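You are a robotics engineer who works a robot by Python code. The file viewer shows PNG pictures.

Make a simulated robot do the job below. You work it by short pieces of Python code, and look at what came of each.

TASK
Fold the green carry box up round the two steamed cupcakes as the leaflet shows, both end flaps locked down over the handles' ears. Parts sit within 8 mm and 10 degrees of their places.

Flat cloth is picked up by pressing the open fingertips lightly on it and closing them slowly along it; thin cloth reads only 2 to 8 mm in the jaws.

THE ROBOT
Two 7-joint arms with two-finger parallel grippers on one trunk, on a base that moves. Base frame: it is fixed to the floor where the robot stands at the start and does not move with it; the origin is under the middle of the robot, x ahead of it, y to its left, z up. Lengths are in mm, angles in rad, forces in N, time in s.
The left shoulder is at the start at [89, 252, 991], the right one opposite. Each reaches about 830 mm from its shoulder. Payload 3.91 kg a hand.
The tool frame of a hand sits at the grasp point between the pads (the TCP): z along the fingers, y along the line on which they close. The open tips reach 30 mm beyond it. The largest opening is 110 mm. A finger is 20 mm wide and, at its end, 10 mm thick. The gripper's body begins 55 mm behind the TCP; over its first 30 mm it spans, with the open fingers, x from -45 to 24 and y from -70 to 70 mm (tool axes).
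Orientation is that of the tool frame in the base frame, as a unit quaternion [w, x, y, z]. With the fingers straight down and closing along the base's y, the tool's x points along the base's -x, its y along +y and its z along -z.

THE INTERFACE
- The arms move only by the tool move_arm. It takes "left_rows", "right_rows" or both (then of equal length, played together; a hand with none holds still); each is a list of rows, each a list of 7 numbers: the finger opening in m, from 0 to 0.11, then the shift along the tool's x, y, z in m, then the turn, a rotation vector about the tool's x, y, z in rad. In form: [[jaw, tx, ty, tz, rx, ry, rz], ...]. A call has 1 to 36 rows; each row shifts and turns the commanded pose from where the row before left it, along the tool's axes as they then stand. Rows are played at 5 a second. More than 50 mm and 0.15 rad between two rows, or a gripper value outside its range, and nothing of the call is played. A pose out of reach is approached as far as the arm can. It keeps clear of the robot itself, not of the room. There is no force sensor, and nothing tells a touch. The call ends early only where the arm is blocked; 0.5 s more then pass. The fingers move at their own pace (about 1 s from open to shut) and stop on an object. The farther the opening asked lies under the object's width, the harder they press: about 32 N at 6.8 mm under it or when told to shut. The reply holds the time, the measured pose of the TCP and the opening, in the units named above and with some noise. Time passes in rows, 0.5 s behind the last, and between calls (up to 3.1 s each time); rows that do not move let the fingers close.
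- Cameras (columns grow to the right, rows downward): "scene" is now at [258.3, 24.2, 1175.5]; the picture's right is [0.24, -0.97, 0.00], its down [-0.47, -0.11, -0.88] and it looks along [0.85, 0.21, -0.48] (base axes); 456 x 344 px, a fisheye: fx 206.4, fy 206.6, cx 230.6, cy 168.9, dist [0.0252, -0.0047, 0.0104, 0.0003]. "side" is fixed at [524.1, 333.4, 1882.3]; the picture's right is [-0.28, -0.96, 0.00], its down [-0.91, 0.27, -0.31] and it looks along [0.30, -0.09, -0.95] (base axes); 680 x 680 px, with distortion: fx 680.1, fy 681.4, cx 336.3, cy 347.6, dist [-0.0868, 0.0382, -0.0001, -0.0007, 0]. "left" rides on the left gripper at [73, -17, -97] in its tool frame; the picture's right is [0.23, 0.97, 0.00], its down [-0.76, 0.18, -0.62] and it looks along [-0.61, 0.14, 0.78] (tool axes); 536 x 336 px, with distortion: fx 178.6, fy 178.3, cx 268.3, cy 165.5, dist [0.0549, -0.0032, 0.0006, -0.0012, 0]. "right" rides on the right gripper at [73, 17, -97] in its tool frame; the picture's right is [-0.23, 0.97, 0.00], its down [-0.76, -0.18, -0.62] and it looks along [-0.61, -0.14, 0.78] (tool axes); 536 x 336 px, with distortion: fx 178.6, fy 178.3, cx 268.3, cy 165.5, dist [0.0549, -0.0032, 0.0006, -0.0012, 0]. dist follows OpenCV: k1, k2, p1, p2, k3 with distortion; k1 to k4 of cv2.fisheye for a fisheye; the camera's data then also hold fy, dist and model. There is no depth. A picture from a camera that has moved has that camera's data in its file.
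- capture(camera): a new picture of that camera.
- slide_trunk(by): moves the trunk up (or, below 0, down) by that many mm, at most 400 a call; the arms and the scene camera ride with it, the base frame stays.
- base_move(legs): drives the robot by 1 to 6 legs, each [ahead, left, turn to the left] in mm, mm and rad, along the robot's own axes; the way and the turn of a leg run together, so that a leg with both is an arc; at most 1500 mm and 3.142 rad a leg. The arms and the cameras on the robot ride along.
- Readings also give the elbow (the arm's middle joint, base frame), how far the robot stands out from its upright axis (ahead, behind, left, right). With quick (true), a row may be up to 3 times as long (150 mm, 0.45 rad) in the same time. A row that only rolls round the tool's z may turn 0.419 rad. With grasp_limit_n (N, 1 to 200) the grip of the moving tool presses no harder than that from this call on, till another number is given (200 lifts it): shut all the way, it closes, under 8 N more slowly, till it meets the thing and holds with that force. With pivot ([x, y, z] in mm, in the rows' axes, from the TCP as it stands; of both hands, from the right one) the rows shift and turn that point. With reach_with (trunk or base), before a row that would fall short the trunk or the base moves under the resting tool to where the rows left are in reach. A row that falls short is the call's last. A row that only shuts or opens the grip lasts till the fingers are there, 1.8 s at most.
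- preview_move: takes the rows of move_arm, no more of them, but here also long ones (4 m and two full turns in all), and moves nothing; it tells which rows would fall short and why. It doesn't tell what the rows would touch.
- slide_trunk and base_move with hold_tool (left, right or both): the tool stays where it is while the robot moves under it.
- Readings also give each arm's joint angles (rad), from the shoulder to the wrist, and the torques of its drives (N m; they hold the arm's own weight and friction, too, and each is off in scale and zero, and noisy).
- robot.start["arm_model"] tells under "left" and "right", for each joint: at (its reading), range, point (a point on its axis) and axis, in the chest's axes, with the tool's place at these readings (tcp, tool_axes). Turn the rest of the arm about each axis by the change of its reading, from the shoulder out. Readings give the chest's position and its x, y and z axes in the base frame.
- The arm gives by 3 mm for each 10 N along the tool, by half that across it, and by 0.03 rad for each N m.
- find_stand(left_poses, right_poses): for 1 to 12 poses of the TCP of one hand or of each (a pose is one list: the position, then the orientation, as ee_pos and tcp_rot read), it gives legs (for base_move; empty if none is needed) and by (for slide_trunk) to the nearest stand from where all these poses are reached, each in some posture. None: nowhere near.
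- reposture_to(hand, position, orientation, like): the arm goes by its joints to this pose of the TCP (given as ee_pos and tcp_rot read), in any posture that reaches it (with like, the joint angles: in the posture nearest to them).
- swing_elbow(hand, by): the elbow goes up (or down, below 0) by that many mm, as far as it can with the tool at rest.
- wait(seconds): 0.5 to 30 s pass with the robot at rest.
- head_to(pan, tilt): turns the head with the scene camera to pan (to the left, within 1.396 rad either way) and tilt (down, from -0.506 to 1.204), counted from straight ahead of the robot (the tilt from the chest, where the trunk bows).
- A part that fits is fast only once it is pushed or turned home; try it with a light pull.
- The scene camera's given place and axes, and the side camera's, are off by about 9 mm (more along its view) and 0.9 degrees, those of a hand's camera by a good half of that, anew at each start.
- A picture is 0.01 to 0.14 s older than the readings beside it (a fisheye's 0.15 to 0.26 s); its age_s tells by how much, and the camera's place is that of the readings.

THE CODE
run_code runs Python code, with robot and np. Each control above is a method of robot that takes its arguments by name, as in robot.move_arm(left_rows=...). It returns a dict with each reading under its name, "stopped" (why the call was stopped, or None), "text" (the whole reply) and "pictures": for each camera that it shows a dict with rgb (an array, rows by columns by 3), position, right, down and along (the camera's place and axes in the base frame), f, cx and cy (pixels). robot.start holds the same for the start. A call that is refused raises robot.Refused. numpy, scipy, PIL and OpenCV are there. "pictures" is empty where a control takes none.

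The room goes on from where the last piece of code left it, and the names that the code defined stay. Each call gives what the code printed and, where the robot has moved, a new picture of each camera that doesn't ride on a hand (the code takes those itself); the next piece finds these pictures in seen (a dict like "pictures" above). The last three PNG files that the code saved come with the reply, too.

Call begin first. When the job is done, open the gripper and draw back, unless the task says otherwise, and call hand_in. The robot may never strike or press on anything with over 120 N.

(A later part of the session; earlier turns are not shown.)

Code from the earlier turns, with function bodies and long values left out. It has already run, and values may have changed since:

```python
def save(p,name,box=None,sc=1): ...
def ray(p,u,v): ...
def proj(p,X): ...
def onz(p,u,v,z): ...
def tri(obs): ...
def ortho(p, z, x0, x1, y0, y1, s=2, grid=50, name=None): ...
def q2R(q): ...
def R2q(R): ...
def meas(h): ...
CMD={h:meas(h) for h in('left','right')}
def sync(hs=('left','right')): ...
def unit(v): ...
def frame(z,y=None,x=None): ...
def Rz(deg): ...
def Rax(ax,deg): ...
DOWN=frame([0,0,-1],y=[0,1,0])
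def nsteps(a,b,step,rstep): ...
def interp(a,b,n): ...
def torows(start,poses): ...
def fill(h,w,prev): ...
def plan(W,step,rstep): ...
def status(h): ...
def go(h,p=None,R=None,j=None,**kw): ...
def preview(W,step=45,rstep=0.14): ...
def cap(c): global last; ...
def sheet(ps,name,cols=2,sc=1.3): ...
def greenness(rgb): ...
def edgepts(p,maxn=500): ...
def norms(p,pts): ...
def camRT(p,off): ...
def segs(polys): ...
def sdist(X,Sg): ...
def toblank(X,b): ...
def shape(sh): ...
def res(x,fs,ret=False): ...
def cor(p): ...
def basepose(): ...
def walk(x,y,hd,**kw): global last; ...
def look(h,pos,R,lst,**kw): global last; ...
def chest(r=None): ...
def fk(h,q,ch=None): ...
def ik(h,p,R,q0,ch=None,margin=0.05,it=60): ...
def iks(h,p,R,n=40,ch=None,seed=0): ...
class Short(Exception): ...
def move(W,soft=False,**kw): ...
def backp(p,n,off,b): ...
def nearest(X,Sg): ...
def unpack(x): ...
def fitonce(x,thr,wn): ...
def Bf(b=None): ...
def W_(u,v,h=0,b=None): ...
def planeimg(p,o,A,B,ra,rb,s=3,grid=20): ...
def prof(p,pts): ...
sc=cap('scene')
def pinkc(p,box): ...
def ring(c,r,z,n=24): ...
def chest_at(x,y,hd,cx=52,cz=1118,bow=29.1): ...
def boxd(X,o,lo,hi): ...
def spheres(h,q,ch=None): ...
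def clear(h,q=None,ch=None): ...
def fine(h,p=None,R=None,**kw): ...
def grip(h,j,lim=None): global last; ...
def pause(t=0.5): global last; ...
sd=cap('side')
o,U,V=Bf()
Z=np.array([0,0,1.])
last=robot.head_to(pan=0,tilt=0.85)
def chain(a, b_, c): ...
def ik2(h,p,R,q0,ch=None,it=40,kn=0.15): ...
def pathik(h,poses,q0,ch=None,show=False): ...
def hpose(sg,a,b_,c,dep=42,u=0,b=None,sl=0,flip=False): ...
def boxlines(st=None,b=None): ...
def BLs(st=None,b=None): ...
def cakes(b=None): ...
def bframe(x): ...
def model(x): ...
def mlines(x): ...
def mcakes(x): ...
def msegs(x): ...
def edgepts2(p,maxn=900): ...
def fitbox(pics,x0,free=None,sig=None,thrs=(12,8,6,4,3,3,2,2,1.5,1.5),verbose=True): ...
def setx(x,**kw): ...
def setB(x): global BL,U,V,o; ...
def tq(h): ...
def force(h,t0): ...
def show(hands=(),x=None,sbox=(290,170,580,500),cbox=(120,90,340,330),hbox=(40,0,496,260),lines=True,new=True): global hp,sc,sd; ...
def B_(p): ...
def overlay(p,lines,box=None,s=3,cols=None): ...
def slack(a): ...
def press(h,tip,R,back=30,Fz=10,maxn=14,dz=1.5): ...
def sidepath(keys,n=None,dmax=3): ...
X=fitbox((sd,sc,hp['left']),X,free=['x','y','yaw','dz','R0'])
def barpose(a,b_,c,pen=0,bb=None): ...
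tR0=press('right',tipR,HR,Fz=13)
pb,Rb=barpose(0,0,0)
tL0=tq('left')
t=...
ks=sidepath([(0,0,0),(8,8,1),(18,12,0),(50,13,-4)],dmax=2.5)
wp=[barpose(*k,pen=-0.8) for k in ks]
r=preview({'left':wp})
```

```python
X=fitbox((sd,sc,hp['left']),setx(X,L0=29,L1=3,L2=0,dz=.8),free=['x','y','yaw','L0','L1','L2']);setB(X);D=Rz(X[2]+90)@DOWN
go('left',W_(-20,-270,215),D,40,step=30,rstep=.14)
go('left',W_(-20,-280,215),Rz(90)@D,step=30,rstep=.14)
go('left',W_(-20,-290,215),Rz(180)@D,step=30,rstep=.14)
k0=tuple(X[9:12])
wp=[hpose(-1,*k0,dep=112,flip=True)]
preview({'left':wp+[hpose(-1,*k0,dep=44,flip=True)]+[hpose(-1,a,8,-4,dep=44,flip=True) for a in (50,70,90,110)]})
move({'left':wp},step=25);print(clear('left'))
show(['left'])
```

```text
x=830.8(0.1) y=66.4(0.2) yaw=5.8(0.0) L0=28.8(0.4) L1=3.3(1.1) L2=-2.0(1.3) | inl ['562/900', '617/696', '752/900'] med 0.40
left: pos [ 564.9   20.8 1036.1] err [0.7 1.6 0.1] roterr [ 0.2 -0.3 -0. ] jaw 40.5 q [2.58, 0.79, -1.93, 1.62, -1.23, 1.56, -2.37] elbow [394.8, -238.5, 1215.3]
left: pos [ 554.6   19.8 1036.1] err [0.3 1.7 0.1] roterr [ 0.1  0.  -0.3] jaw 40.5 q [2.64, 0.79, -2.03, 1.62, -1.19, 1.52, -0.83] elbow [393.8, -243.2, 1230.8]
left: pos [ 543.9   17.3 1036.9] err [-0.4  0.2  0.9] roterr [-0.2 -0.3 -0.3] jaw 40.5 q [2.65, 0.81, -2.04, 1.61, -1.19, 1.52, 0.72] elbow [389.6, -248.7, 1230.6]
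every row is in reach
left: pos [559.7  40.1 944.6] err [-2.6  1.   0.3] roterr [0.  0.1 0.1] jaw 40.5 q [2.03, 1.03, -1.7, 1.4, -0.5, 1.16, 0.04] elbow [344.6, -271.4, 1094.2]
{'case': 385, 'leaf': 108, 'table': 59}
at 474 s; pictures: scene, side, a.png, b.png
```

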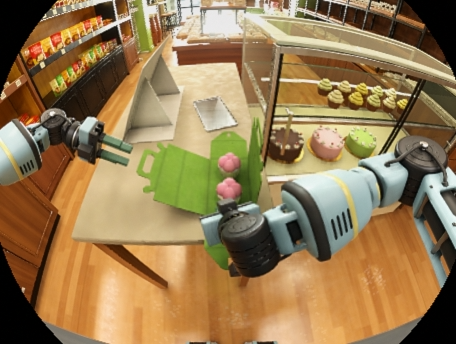

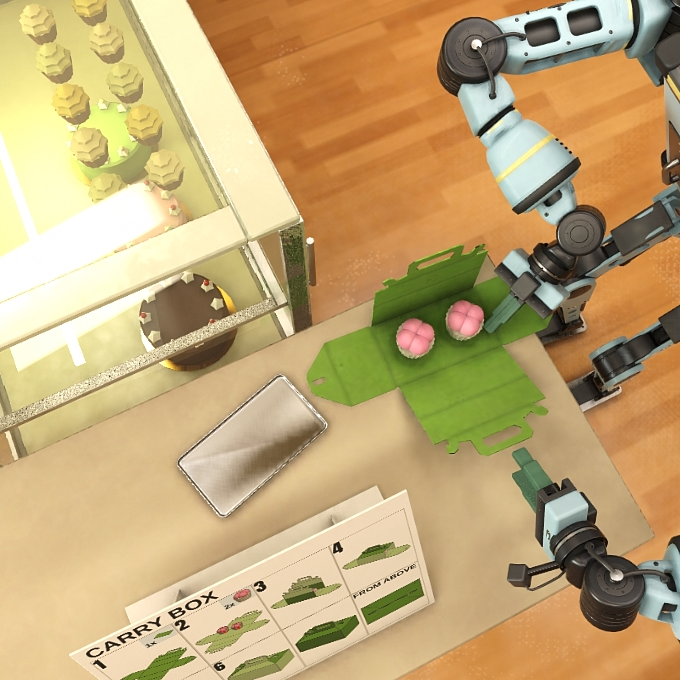

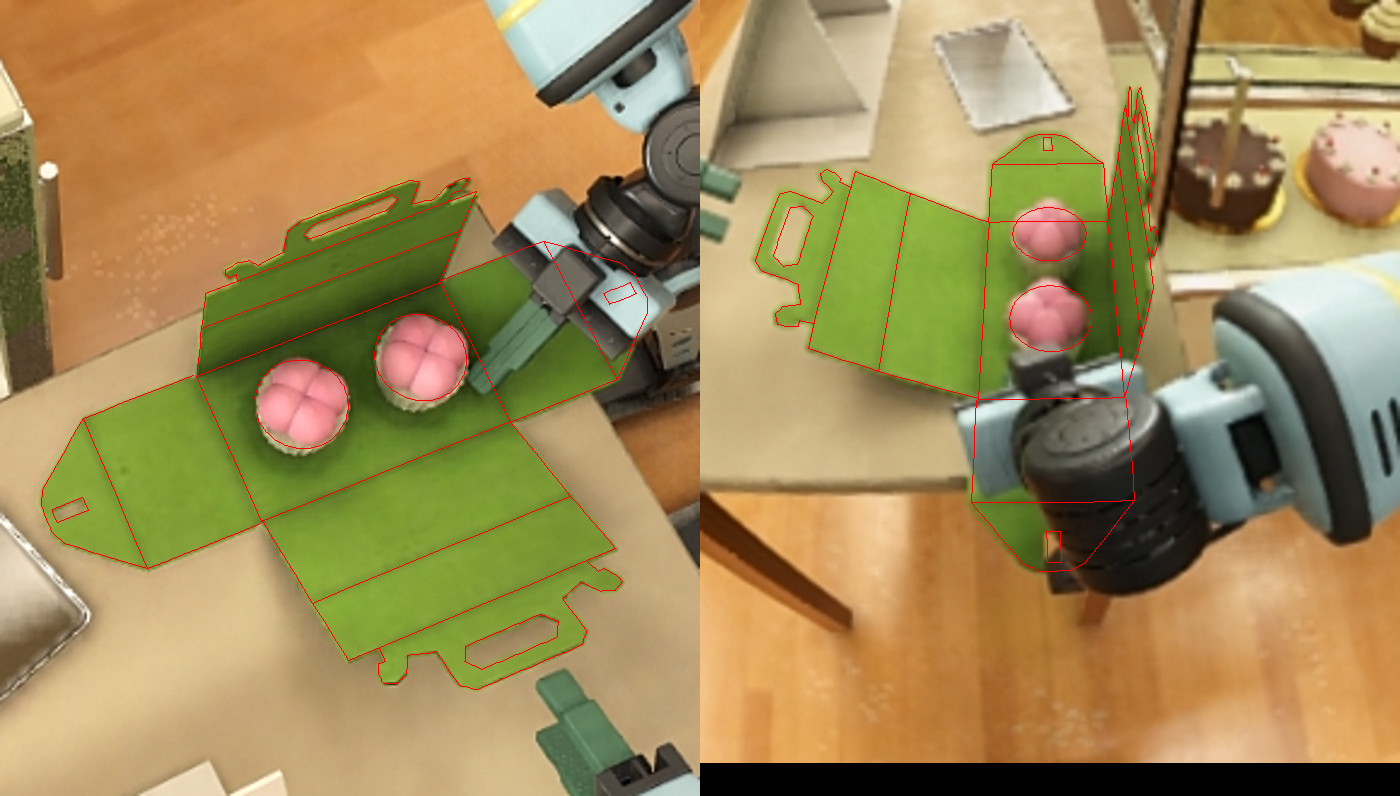

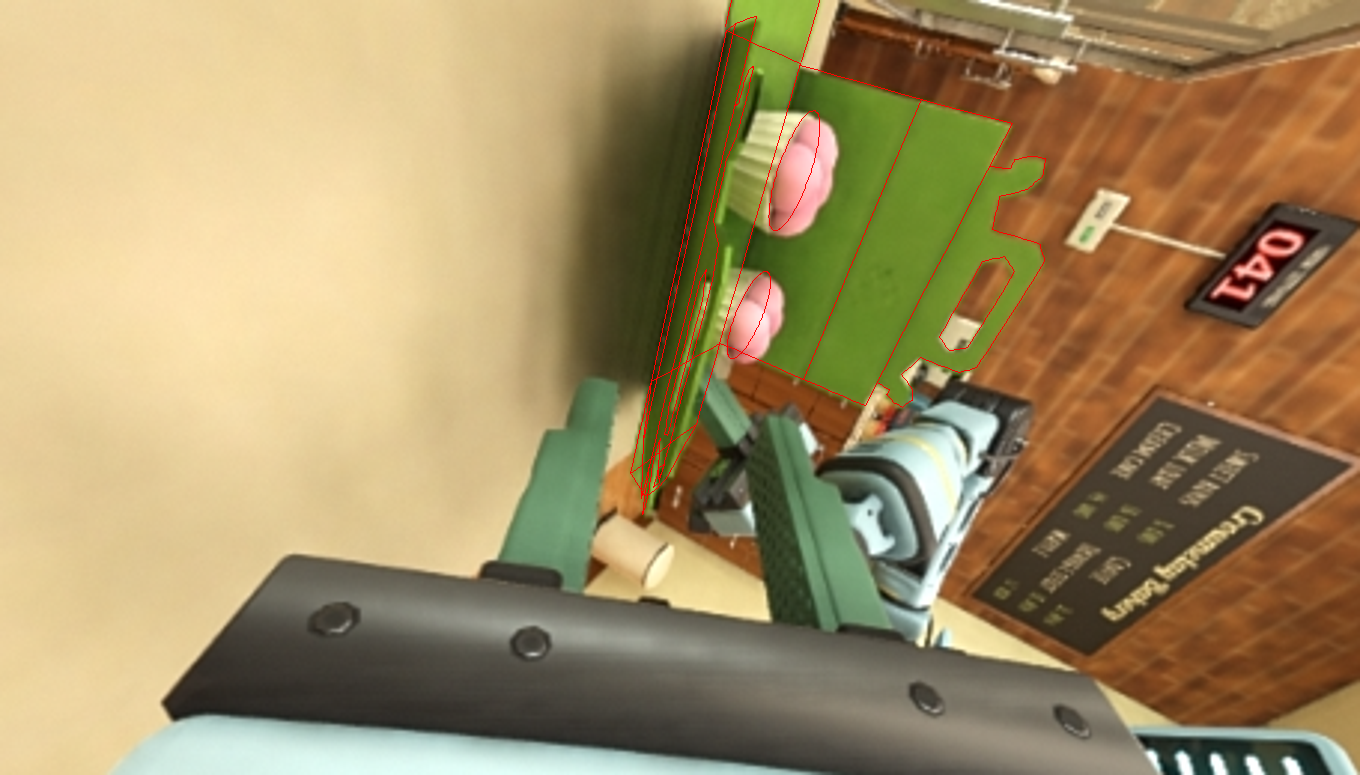

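```python
go('left',*hpose(-1,*k0,dep=44,flip=True),j=30,step=15)
print(grip('left',0,25));pause(.5)
move({'left':[hpose(-1,*k,dep=44,flip=True) for k in sidepath([k0,(52,12,0),(90,12,-6),(100,12,-12)])]},step=14,rstep=.08)
print('right force',force('right',tR0))
show(['left','right'],lines=False)
X=fitbox((sd,sc,hp['right']),setx(X,L0=100,L1=12,L2=-12),free=['x','y','yaw','dz','rollU','pitchV','L0','L1','L2'],sig={'dz':2})
show(['left','right'],new=False)
```

```text
left: pos [622.7  46.1 911. ] err [1.8 1.1 0.8] roterr [0.1 0.1 0.2] jaw 30.4 q [1.96, 0.94, -1.71, 1.46, -0.52, 0.99, 0.05] elbow [356.9, -252.2, 1083.1]
2.0
left: pos [816.1  66.8 995.8] err [-0.6  1.8  2.4] roterr [0.1 0.2 0. ] jaw 1.2 q [2.56, -0.01, -2.12, 1.19, -1.0, 1.45, 1.0] elbow [631.6, -138.6, 1247.2]
right force [  1.    0.2 -13. ]
x=830.4(0.1) y=65.9(0.1) yaw=5.6(0.0) dz=0.5(0.3) rollU=0.1(0.1) pitchV=-0.9(0.1) L0=101.8(0.3) L1=4.2(1.5) L2=20.0(3.7) | inl ['383/900', '385/429', '615/644'] med 0.19
at 483 s; pictures: scene, side, a.png, b.png, c.png
```

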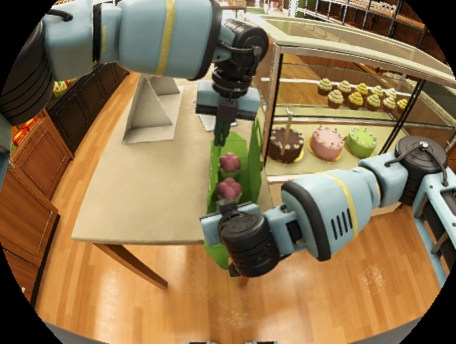

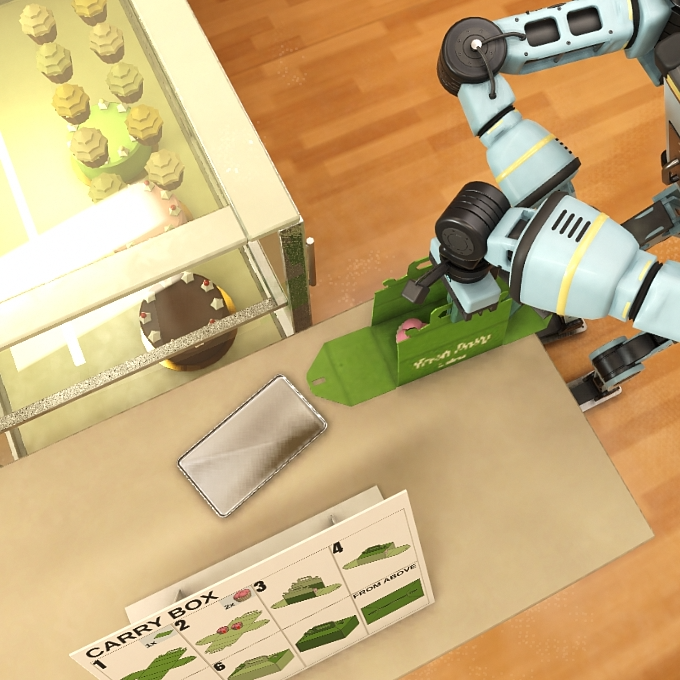

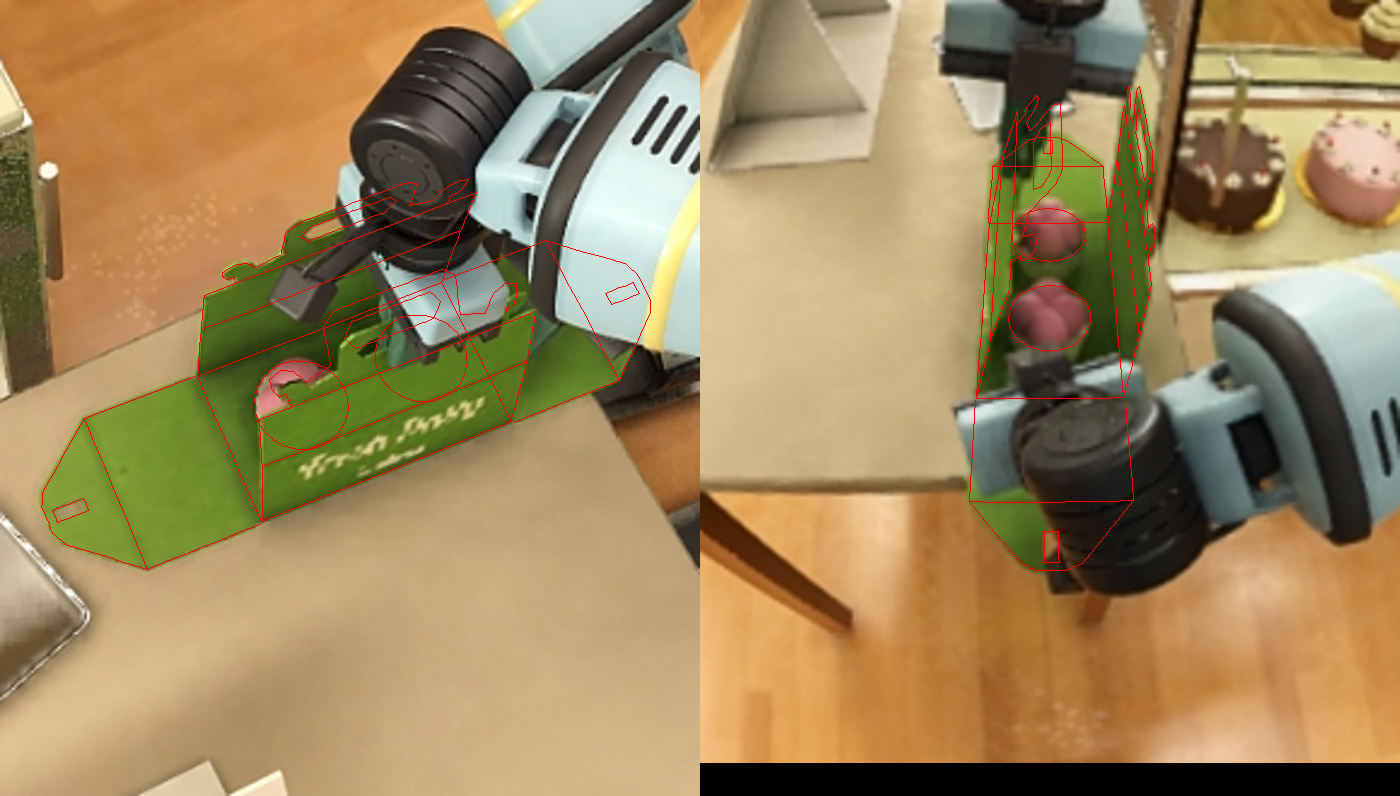

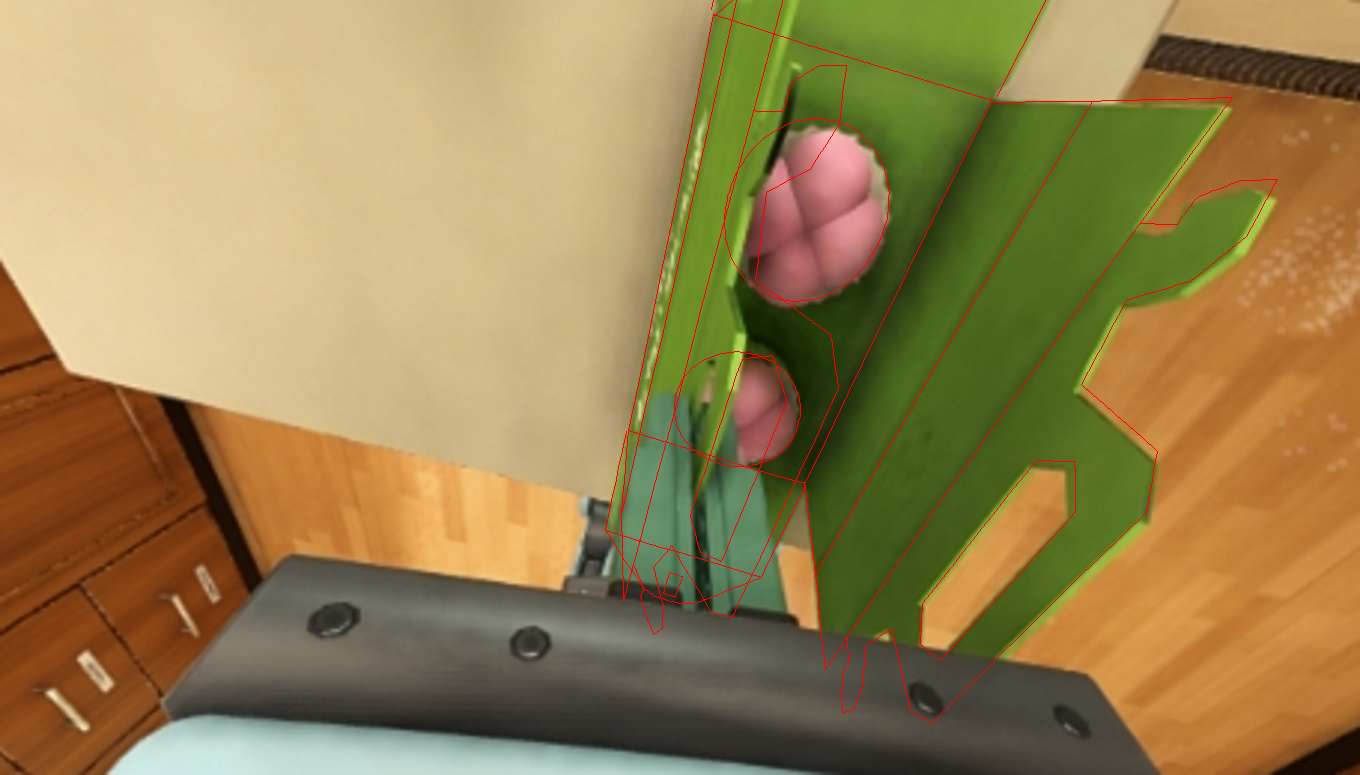

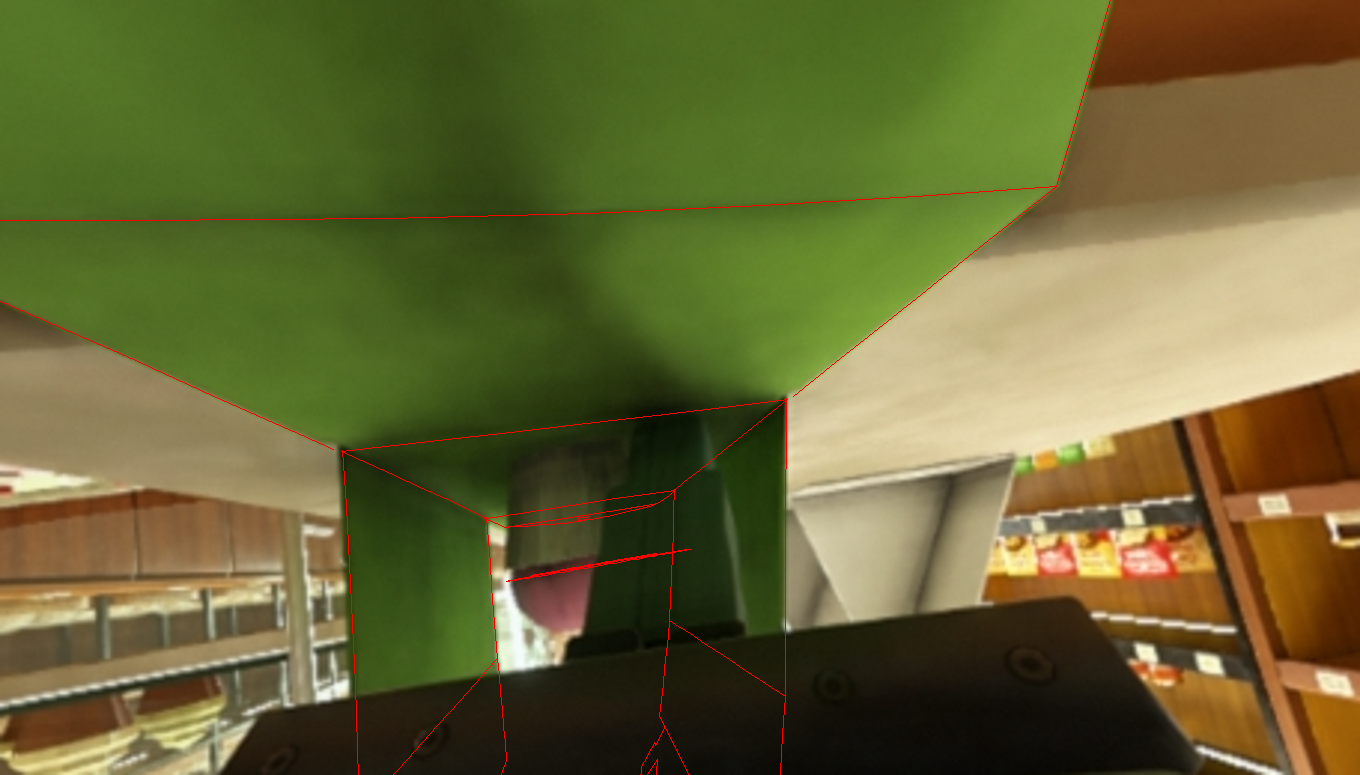

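```python
X=setx(X,L1=8,L2=-10,pitchV=0,dz=.8)
move({'left':[hpose(-1,*k,dep=44,flip=True) for k in sidepath([(100,12,-12),(108.5,12,-19)])]},step=8,rstep=.08)
show(['left','right'],lines=False)
Xt=fitbox((sd,sc,hp['right']),setx(X,L0=110,L1=8,L2=-16),free=['x','y','yaw','L0','L1','pitchV'],sig={'dz':2})
pause(30);pause(30)
move({'left':[hpose(-1,*k,dep=44,flip=True) for k in sidepath([(108.5,12,-19),(86,3,-3)])]},step=14,rstep=.08)
print(grip('left',60));pause(1)
show(['left','right'],lines=False)
X=fitbox((sd,sc,hp['right'],hp['left']),setx(X,L0=86,L1=3,L2=-3),free=['x','y','yaw','L0','L1','L2','R0','R1','R2','pitchV'],sig={'dz':2})
show(['left','right'],new=False)
```

```text
left: pos [836.   69.5 988.5] err [-0.5  2.5  1.8] roterr [-0.1  0.1  0. ] jaw 1.2 q [2.53, -0.08, -2.12, 1.11, -1.0, 1.48, 1.0] elbow [656.8, -137.0, 1235.4]
x=830.3(0.1) y=66.0(0.1) yaw=5.6(0.0) L0=99.3(0.3) L1=37.7(1.1) pitchV=-0.8(0.0) | inl ['359/900', '353/385', '492/526'] med 0.19
left: pos [763.1  60.9 999.3] err [-2.1  1.2  0.3] roterr [-0.1  0.1  0.1] jaw 1.2 q [2.57, 0.27, -2.08, 1.42, -0.99, 1.26, 0.95] elbow [539.1, -158.0, 1249.6]
59.6
x=830.3(0.1) y=65.5(0.1) yaw=5.7(0.0) L0=86.4(0.2) L1=1.2(0.6) L2=1.8(1.0) R0=86.5(0.3) R1=2.8(0.7) R2=-0.6(0.8) pitchV=-0.7(0.0) | inl ['455/900', '465/512', '660/666', '868/900'] med 0.34
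at 548 s; pictures: scene, side, a.png, b.png, c.png
```

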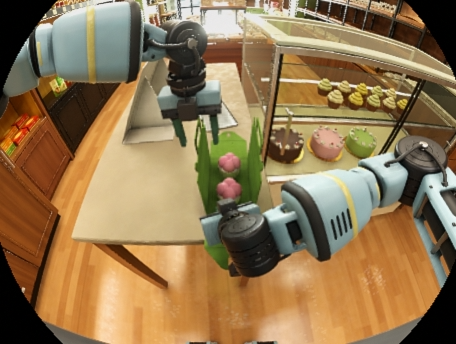

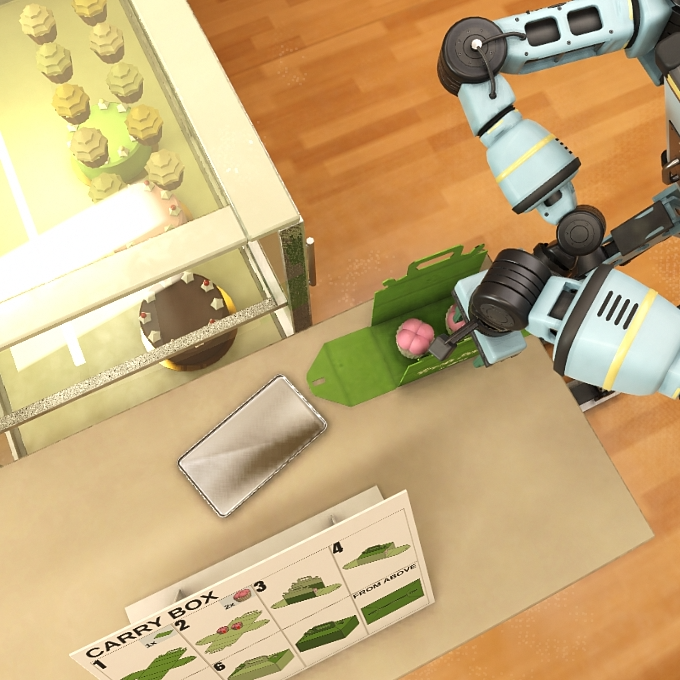

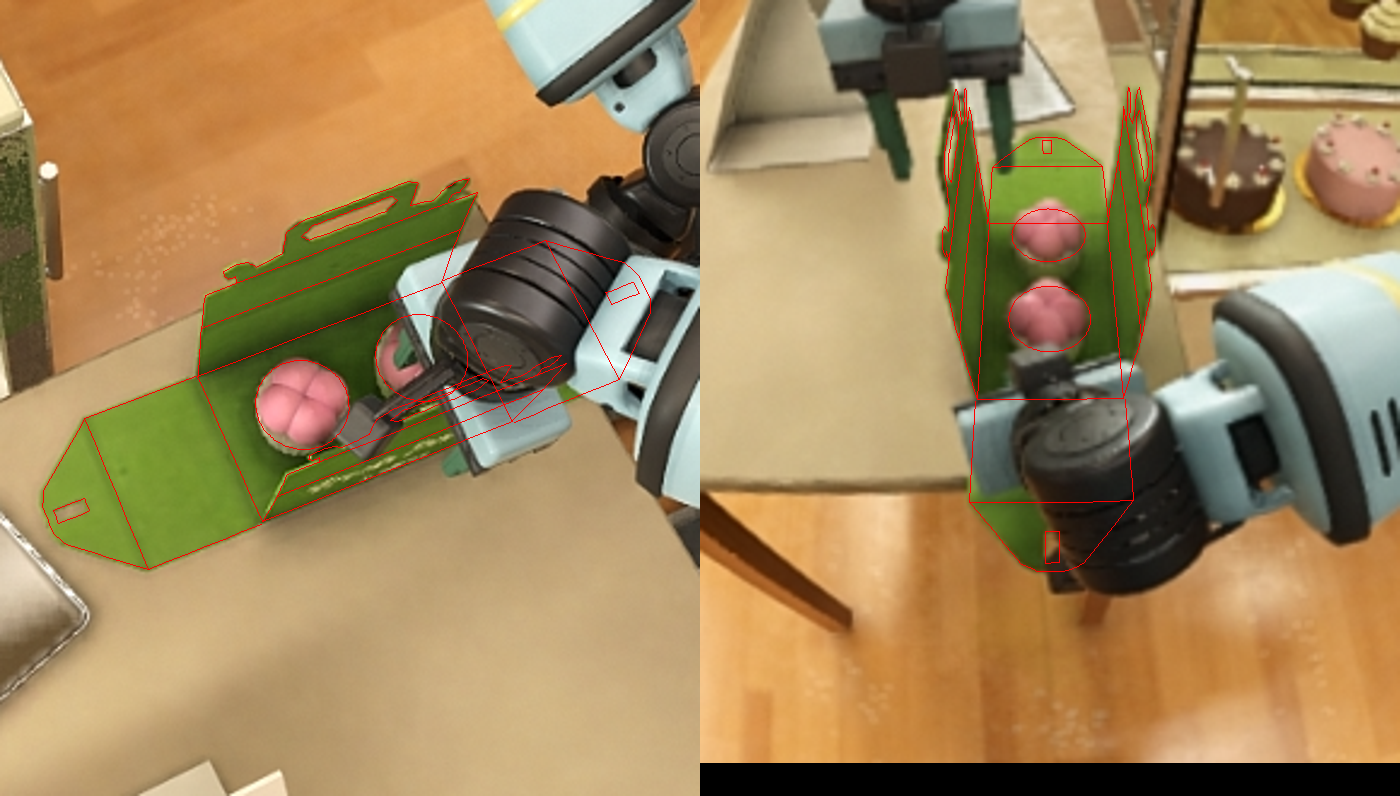

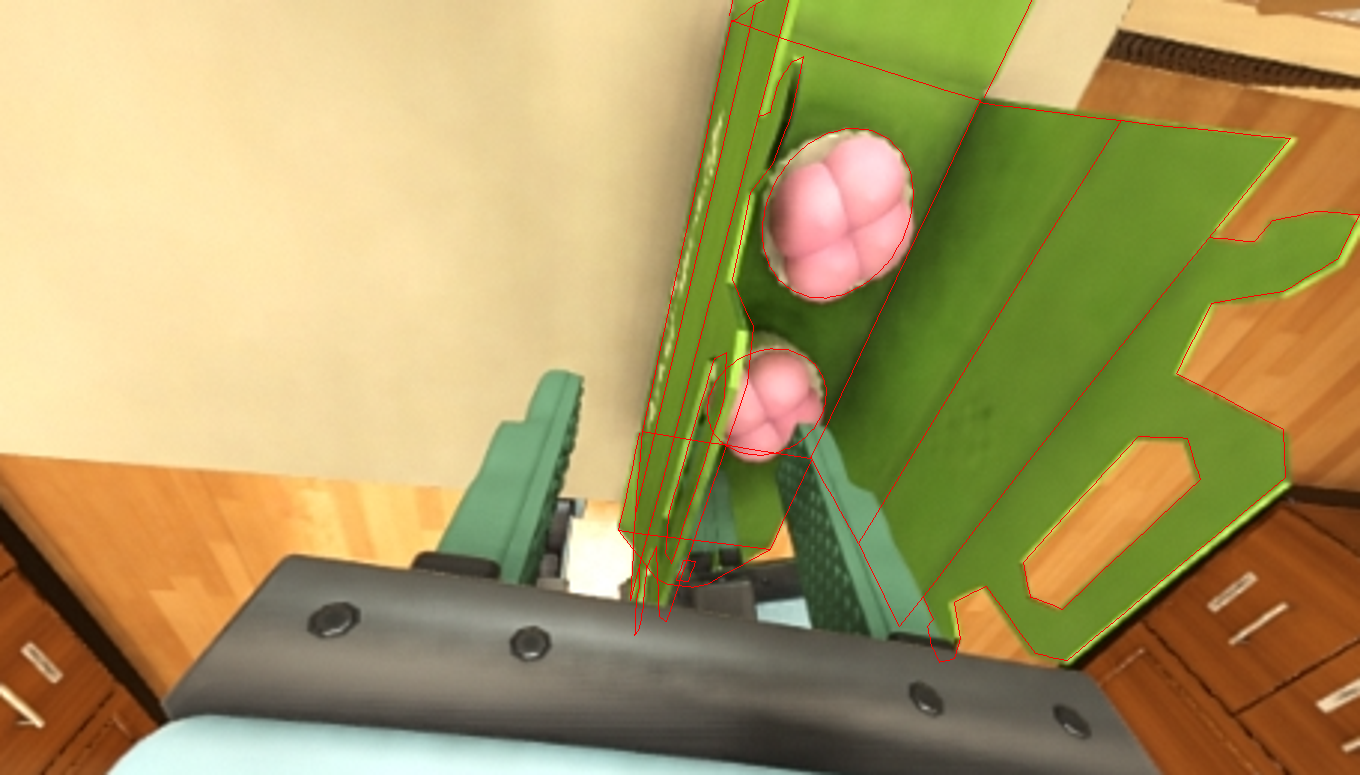

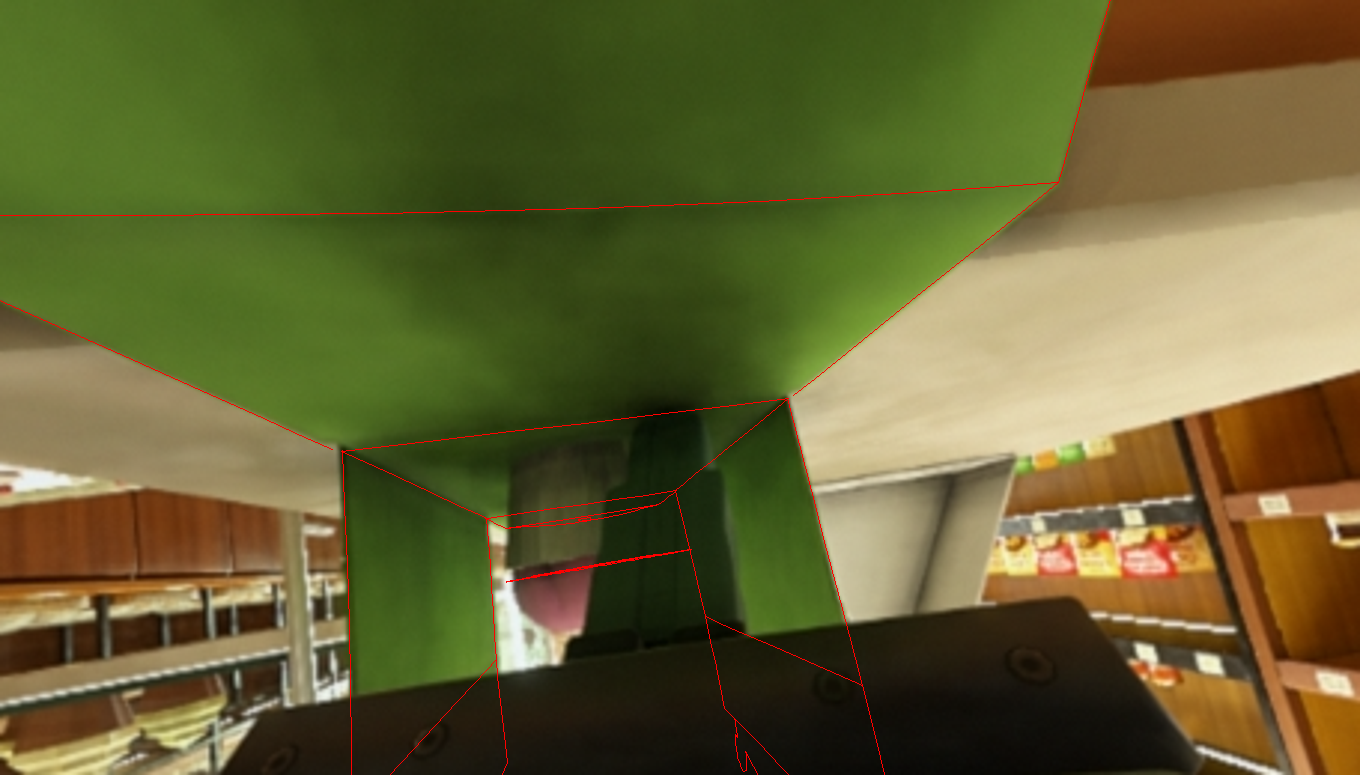

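```python
X=setx(X,pitchV=0);setB(X)
keysL=[(86.4,1.5,1.5),(93,14,-3),(95,30,-25),(94,48,-58)]
keysL2=[(94,48,-58),(92,62,-90),(90,72,-113)]
keysL3=[(90,72,-113),(86,90,-100),(78,110,-97)]
wp=lambda ks,sg=-1:[hpose(sg,*k,dep=44,flip=True) for k in sidepath(ks,dmax=2.5)]
preview({'left':wp(keysL)+wp(keysL2)+wp(keysL3)})
go('left',*hpose(-1,*keysL[0],dep=44,flip=True),step=10)
print(grip('left',0,32));pause(.5)
move({'left':wp(keysL)},step=10,rstep=.08)
print('right force',force('right',tR0))
show(['left','right'],lines=False)
X=fitbox((sd,sc,hp['right'],hp['left']),setx(X,L0=94,L1=48,L2=-58),free=['x','y','yaw','L0','L1','L2'],thrs=(5,4,3,3,2,2,1.5),sig={'L0':5,'L1':5,'L2':5})
show(['left','right'],new=False)
```

```text
every row is in reach
left: pos [764.9  61.4 999.2] err [-1.9  2.2  0.1] roterr [ 0.  -0.1 -0.1] jaw 59.6 q [2.58, 0.23, -2.1, 1.4, -1.0, 1.3, 0.96] elbow [552.1, -153.9, 1252.2]
1.3
STOPPED/SHORT None
left: pos [818.   64.3 985.8] err [-0.2 -0.   8. ] roterr [-0.5  0.  -0.1] jaw 1.2 q [2.52, 0.16, -2.06, 1.33, -0.97, 1.22, 0.99] elbow [576.5, -138.7, 1235.4]
Traceback (most recent call last):
  File "code59", line 10, in <module>
    move({'left':wp(keysL)},step=10,rstep=.08)
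    ~~~~^^^^^^^^^^^^^^^^^^^^^^^^^^^^^^^^^^^^^^
  File "code18", line 6, in move
    if not ok and not soft: raise Short()
                            ^^^^^^^^^^^^^
Short
at 556 s; pictures: scene, side
```

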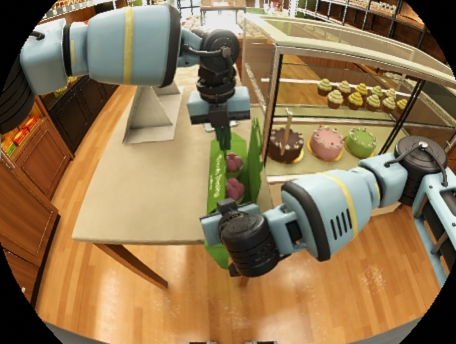

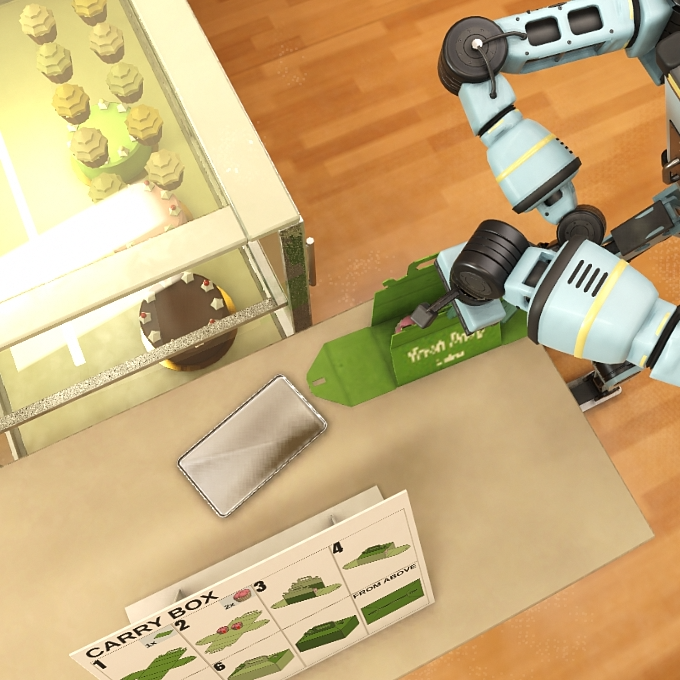

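```python
print(last['text'])
CMD['left']=hpose(-1,94,48,-58,dep=44,flip=True)
show(['left','right'],lines=False)
for k in [(94,48,-58),(103,25,-45),(110,5,-30),(115,-10,-20)]:
    Xt=fitbox((sd,sc,hp['right']),setx(X,L0=k[0],L1=k[1],L2=k[2]),free=['L0','L1','L2'],thrs=(5,4,3,3,2,2,1.5),sig={'L0':5,'L1':5,'L2':5})
```

```text
t: 555.6
left_ee_pos: [818.0, 64.3, 985.8]
left_tcp_rot: [0.038, 0.669, 0.741, 0.042]
left_opening: 1.2
left_joint angles: [2.519, 0.157, -2.056, 1.333, -0.972, 1.22, 0.988]
left_joint torques: [13.33, 1.35, 2.52, -2.71, -0.69, 0.36, -0.22]
left_elbow: [576.5, -138.7, 1235.4]
right_ee_pos: [825.1, -38.7, 848.7]
right_tcp_rot: [-0.208, 0.777, -0.495, -0.33]
right_opening: 0.1
right_joint angles: [1.981, 0.272, -1.902, 2.112, -2.663, 1.374, -1.403]
right_joint torques: [9.46, -0.69, 4.83, -1.57, 1.24, -0.37, -0.15]
right_elbow: [1166.6, -65.7, 1062.9]
left joints allow a turn about the tool's z of: [4.014, -2.269]
trunk travel left (down, up): [-372.0, 143.0]
robot x, y, heading: [887.2, -493.5, 1.661]
stands out: [661.0, 301.0, 355.0, 384.0]
chest position: [883.2, -441.0, 1117.9]
chest axes: [[-0.0809, 0.8702, -0.486], [-0.9957, -0.0925, 0.0001], [-0.0448, 0.4839, 0.874]]
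head pan, tilt: [0.002, 0.852]
L0=98.2(0.4) L1=44.6(2.5) L2=-59.3(3.2) | inl ['400/900', '379/424', '166/591'] med 0.52
L0=100.9(0.4) L1=28.2(2.1) L2=-43.0(3.0) | inl ['404/900', '374/424', '166/591'] med 0.53
L0=108.6(0.5) L1=6.8(1.8) L2=-29.6(2.7) | inl ['395/900', '373/424', '169/591'] med 0.53
L0=115.5(0.6) L1=-10.0(1.8) L2=-19.9(2.7) | inl ['370/900', '379/424', '178/591'] med 0.53
at 556 s; pictures: a.png, b.png, c.png
```

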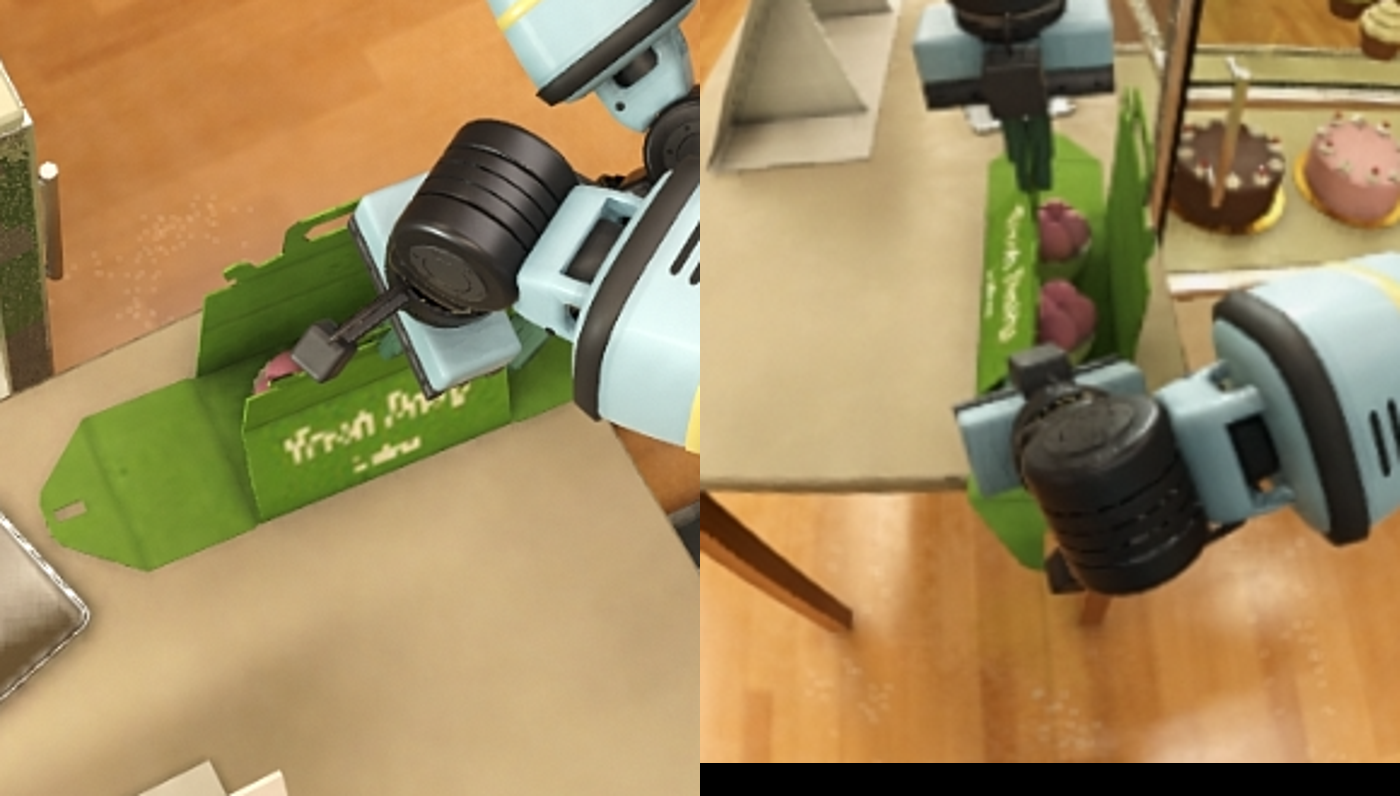

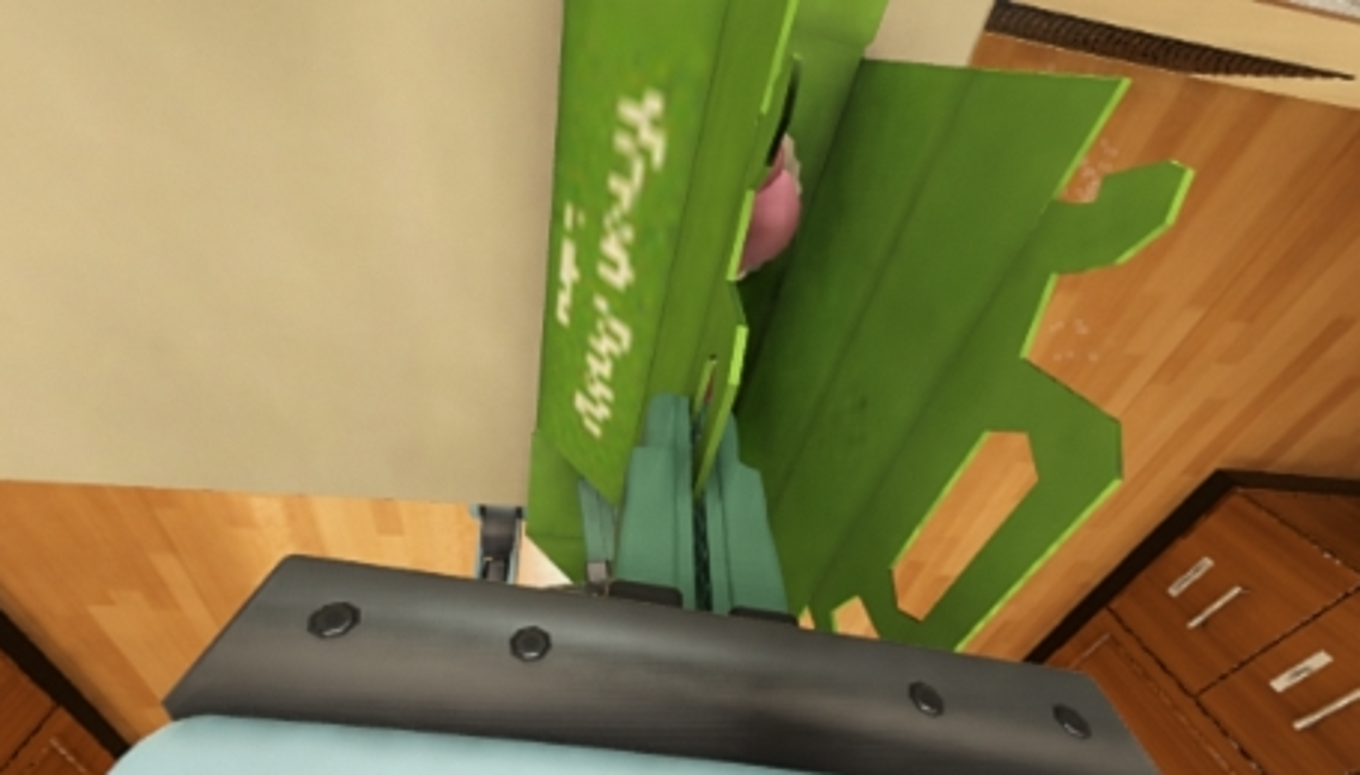

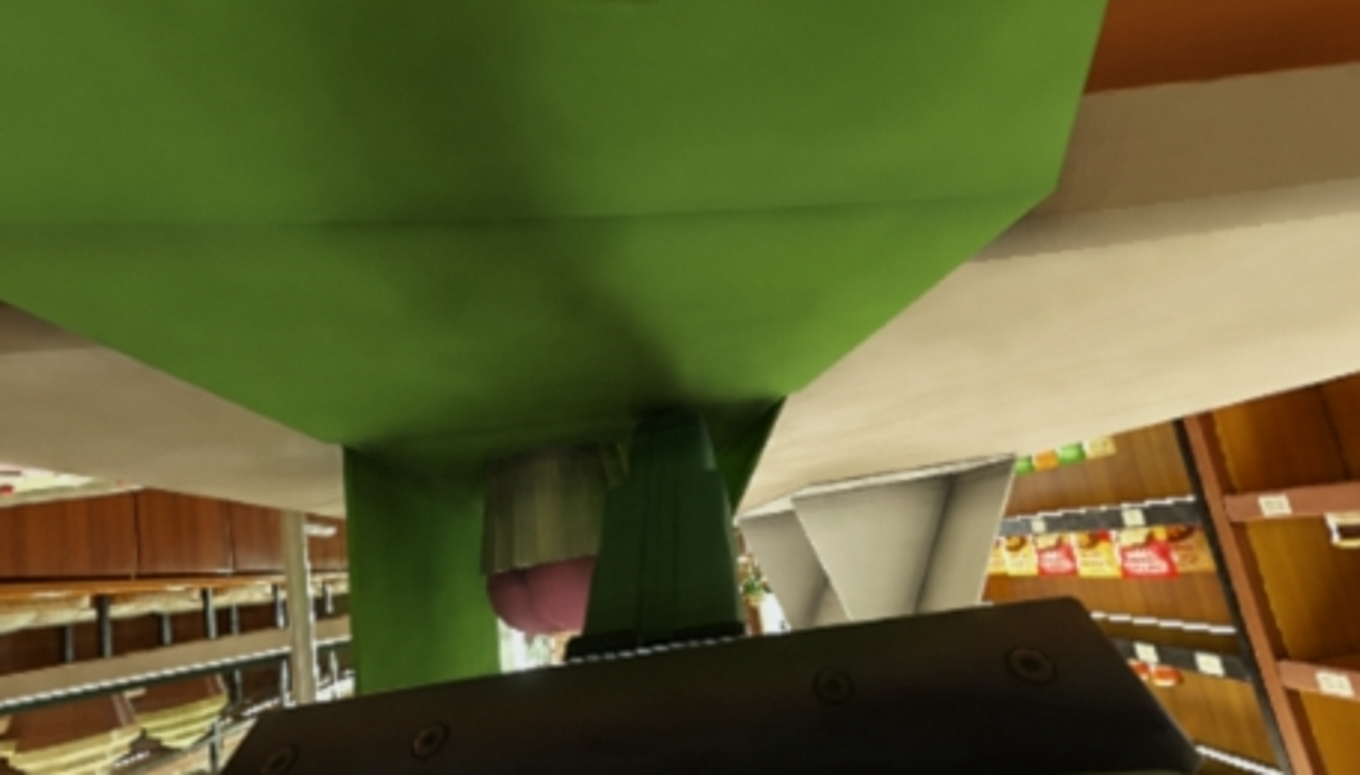

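```python
bad_pics=(sd,sc,hp['left'],hp['right'])
print(B_(meas('left')[0]),[B_(hpose(-1,*k,dep=44,flip=True)[0]) for k in [(122,-32,-6),(110,-15,-6),(98,-4,-3)]])
move({'left':[hpose(-1,*k,dep=44,flip=True) for k in [(120,-29,-6),(115,-22,-6),(110,-15,-6),(104,-9,-5),(98,-5,-3),(93,-4,-2)]]},step=5,rstep=.08)
print(grip('left',60));pause(1)
show(['left','right'],lines=False)
for k in [(90,-5,0),(95,-10,0),(95,-15,-5)]:
    Xt=fitbox((sd,sc,hp['right'],hp['left']),setx(X,L0=k[0],L1=k[1],L2=k[2]),free=['x','y','yaw','L0','L1','L2'])
```

```text
[  0.  -12.3 164.8] [array([  0. , -18.3, 165.9]), array([  0. , -24.8, 173.2]), array([  0. , -40.5, 177.4])]
left: pos [773.1  62.  999.5] err [-2.1  2.   0.4] roterr [-0.2  0.  -0.1] jaw 1.2 q [2.57, 0.24, -2.08, 1.4, -0.99, 1.28, 0.96] elbow [549.1, -155.5, 1248.6]
59.6
x=829.4(0.1) y=66.7(0.1) yaw=5.6(0.0) L0=89.1(0.3) L1=0.2(0.8) L2=-1.5(1.1) | inl ['460/900', '426/477', '581/635', '809/900'] med 0.28
x=829.4(0.1) y=66.7(0.1) yaw=5.6(0.0) L0=90.0(0.3) L1=-1.5(0.8) L2=-0.8(1.1) | inl ['450/900', '428/477', '588/635', '806/900'] med 0.28
x=829.4(0.1) y=66.8(0.1) yaw=5.6(0.0) L0=90.2(0.3) L1=-0.3(0.9) L2=-17.6(1.0) | inl ['439/900', '418/477', '592/635', '816/900'] med 0.27
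at 561 s; pictures: scene, side, a.png, b.png, c.png
```

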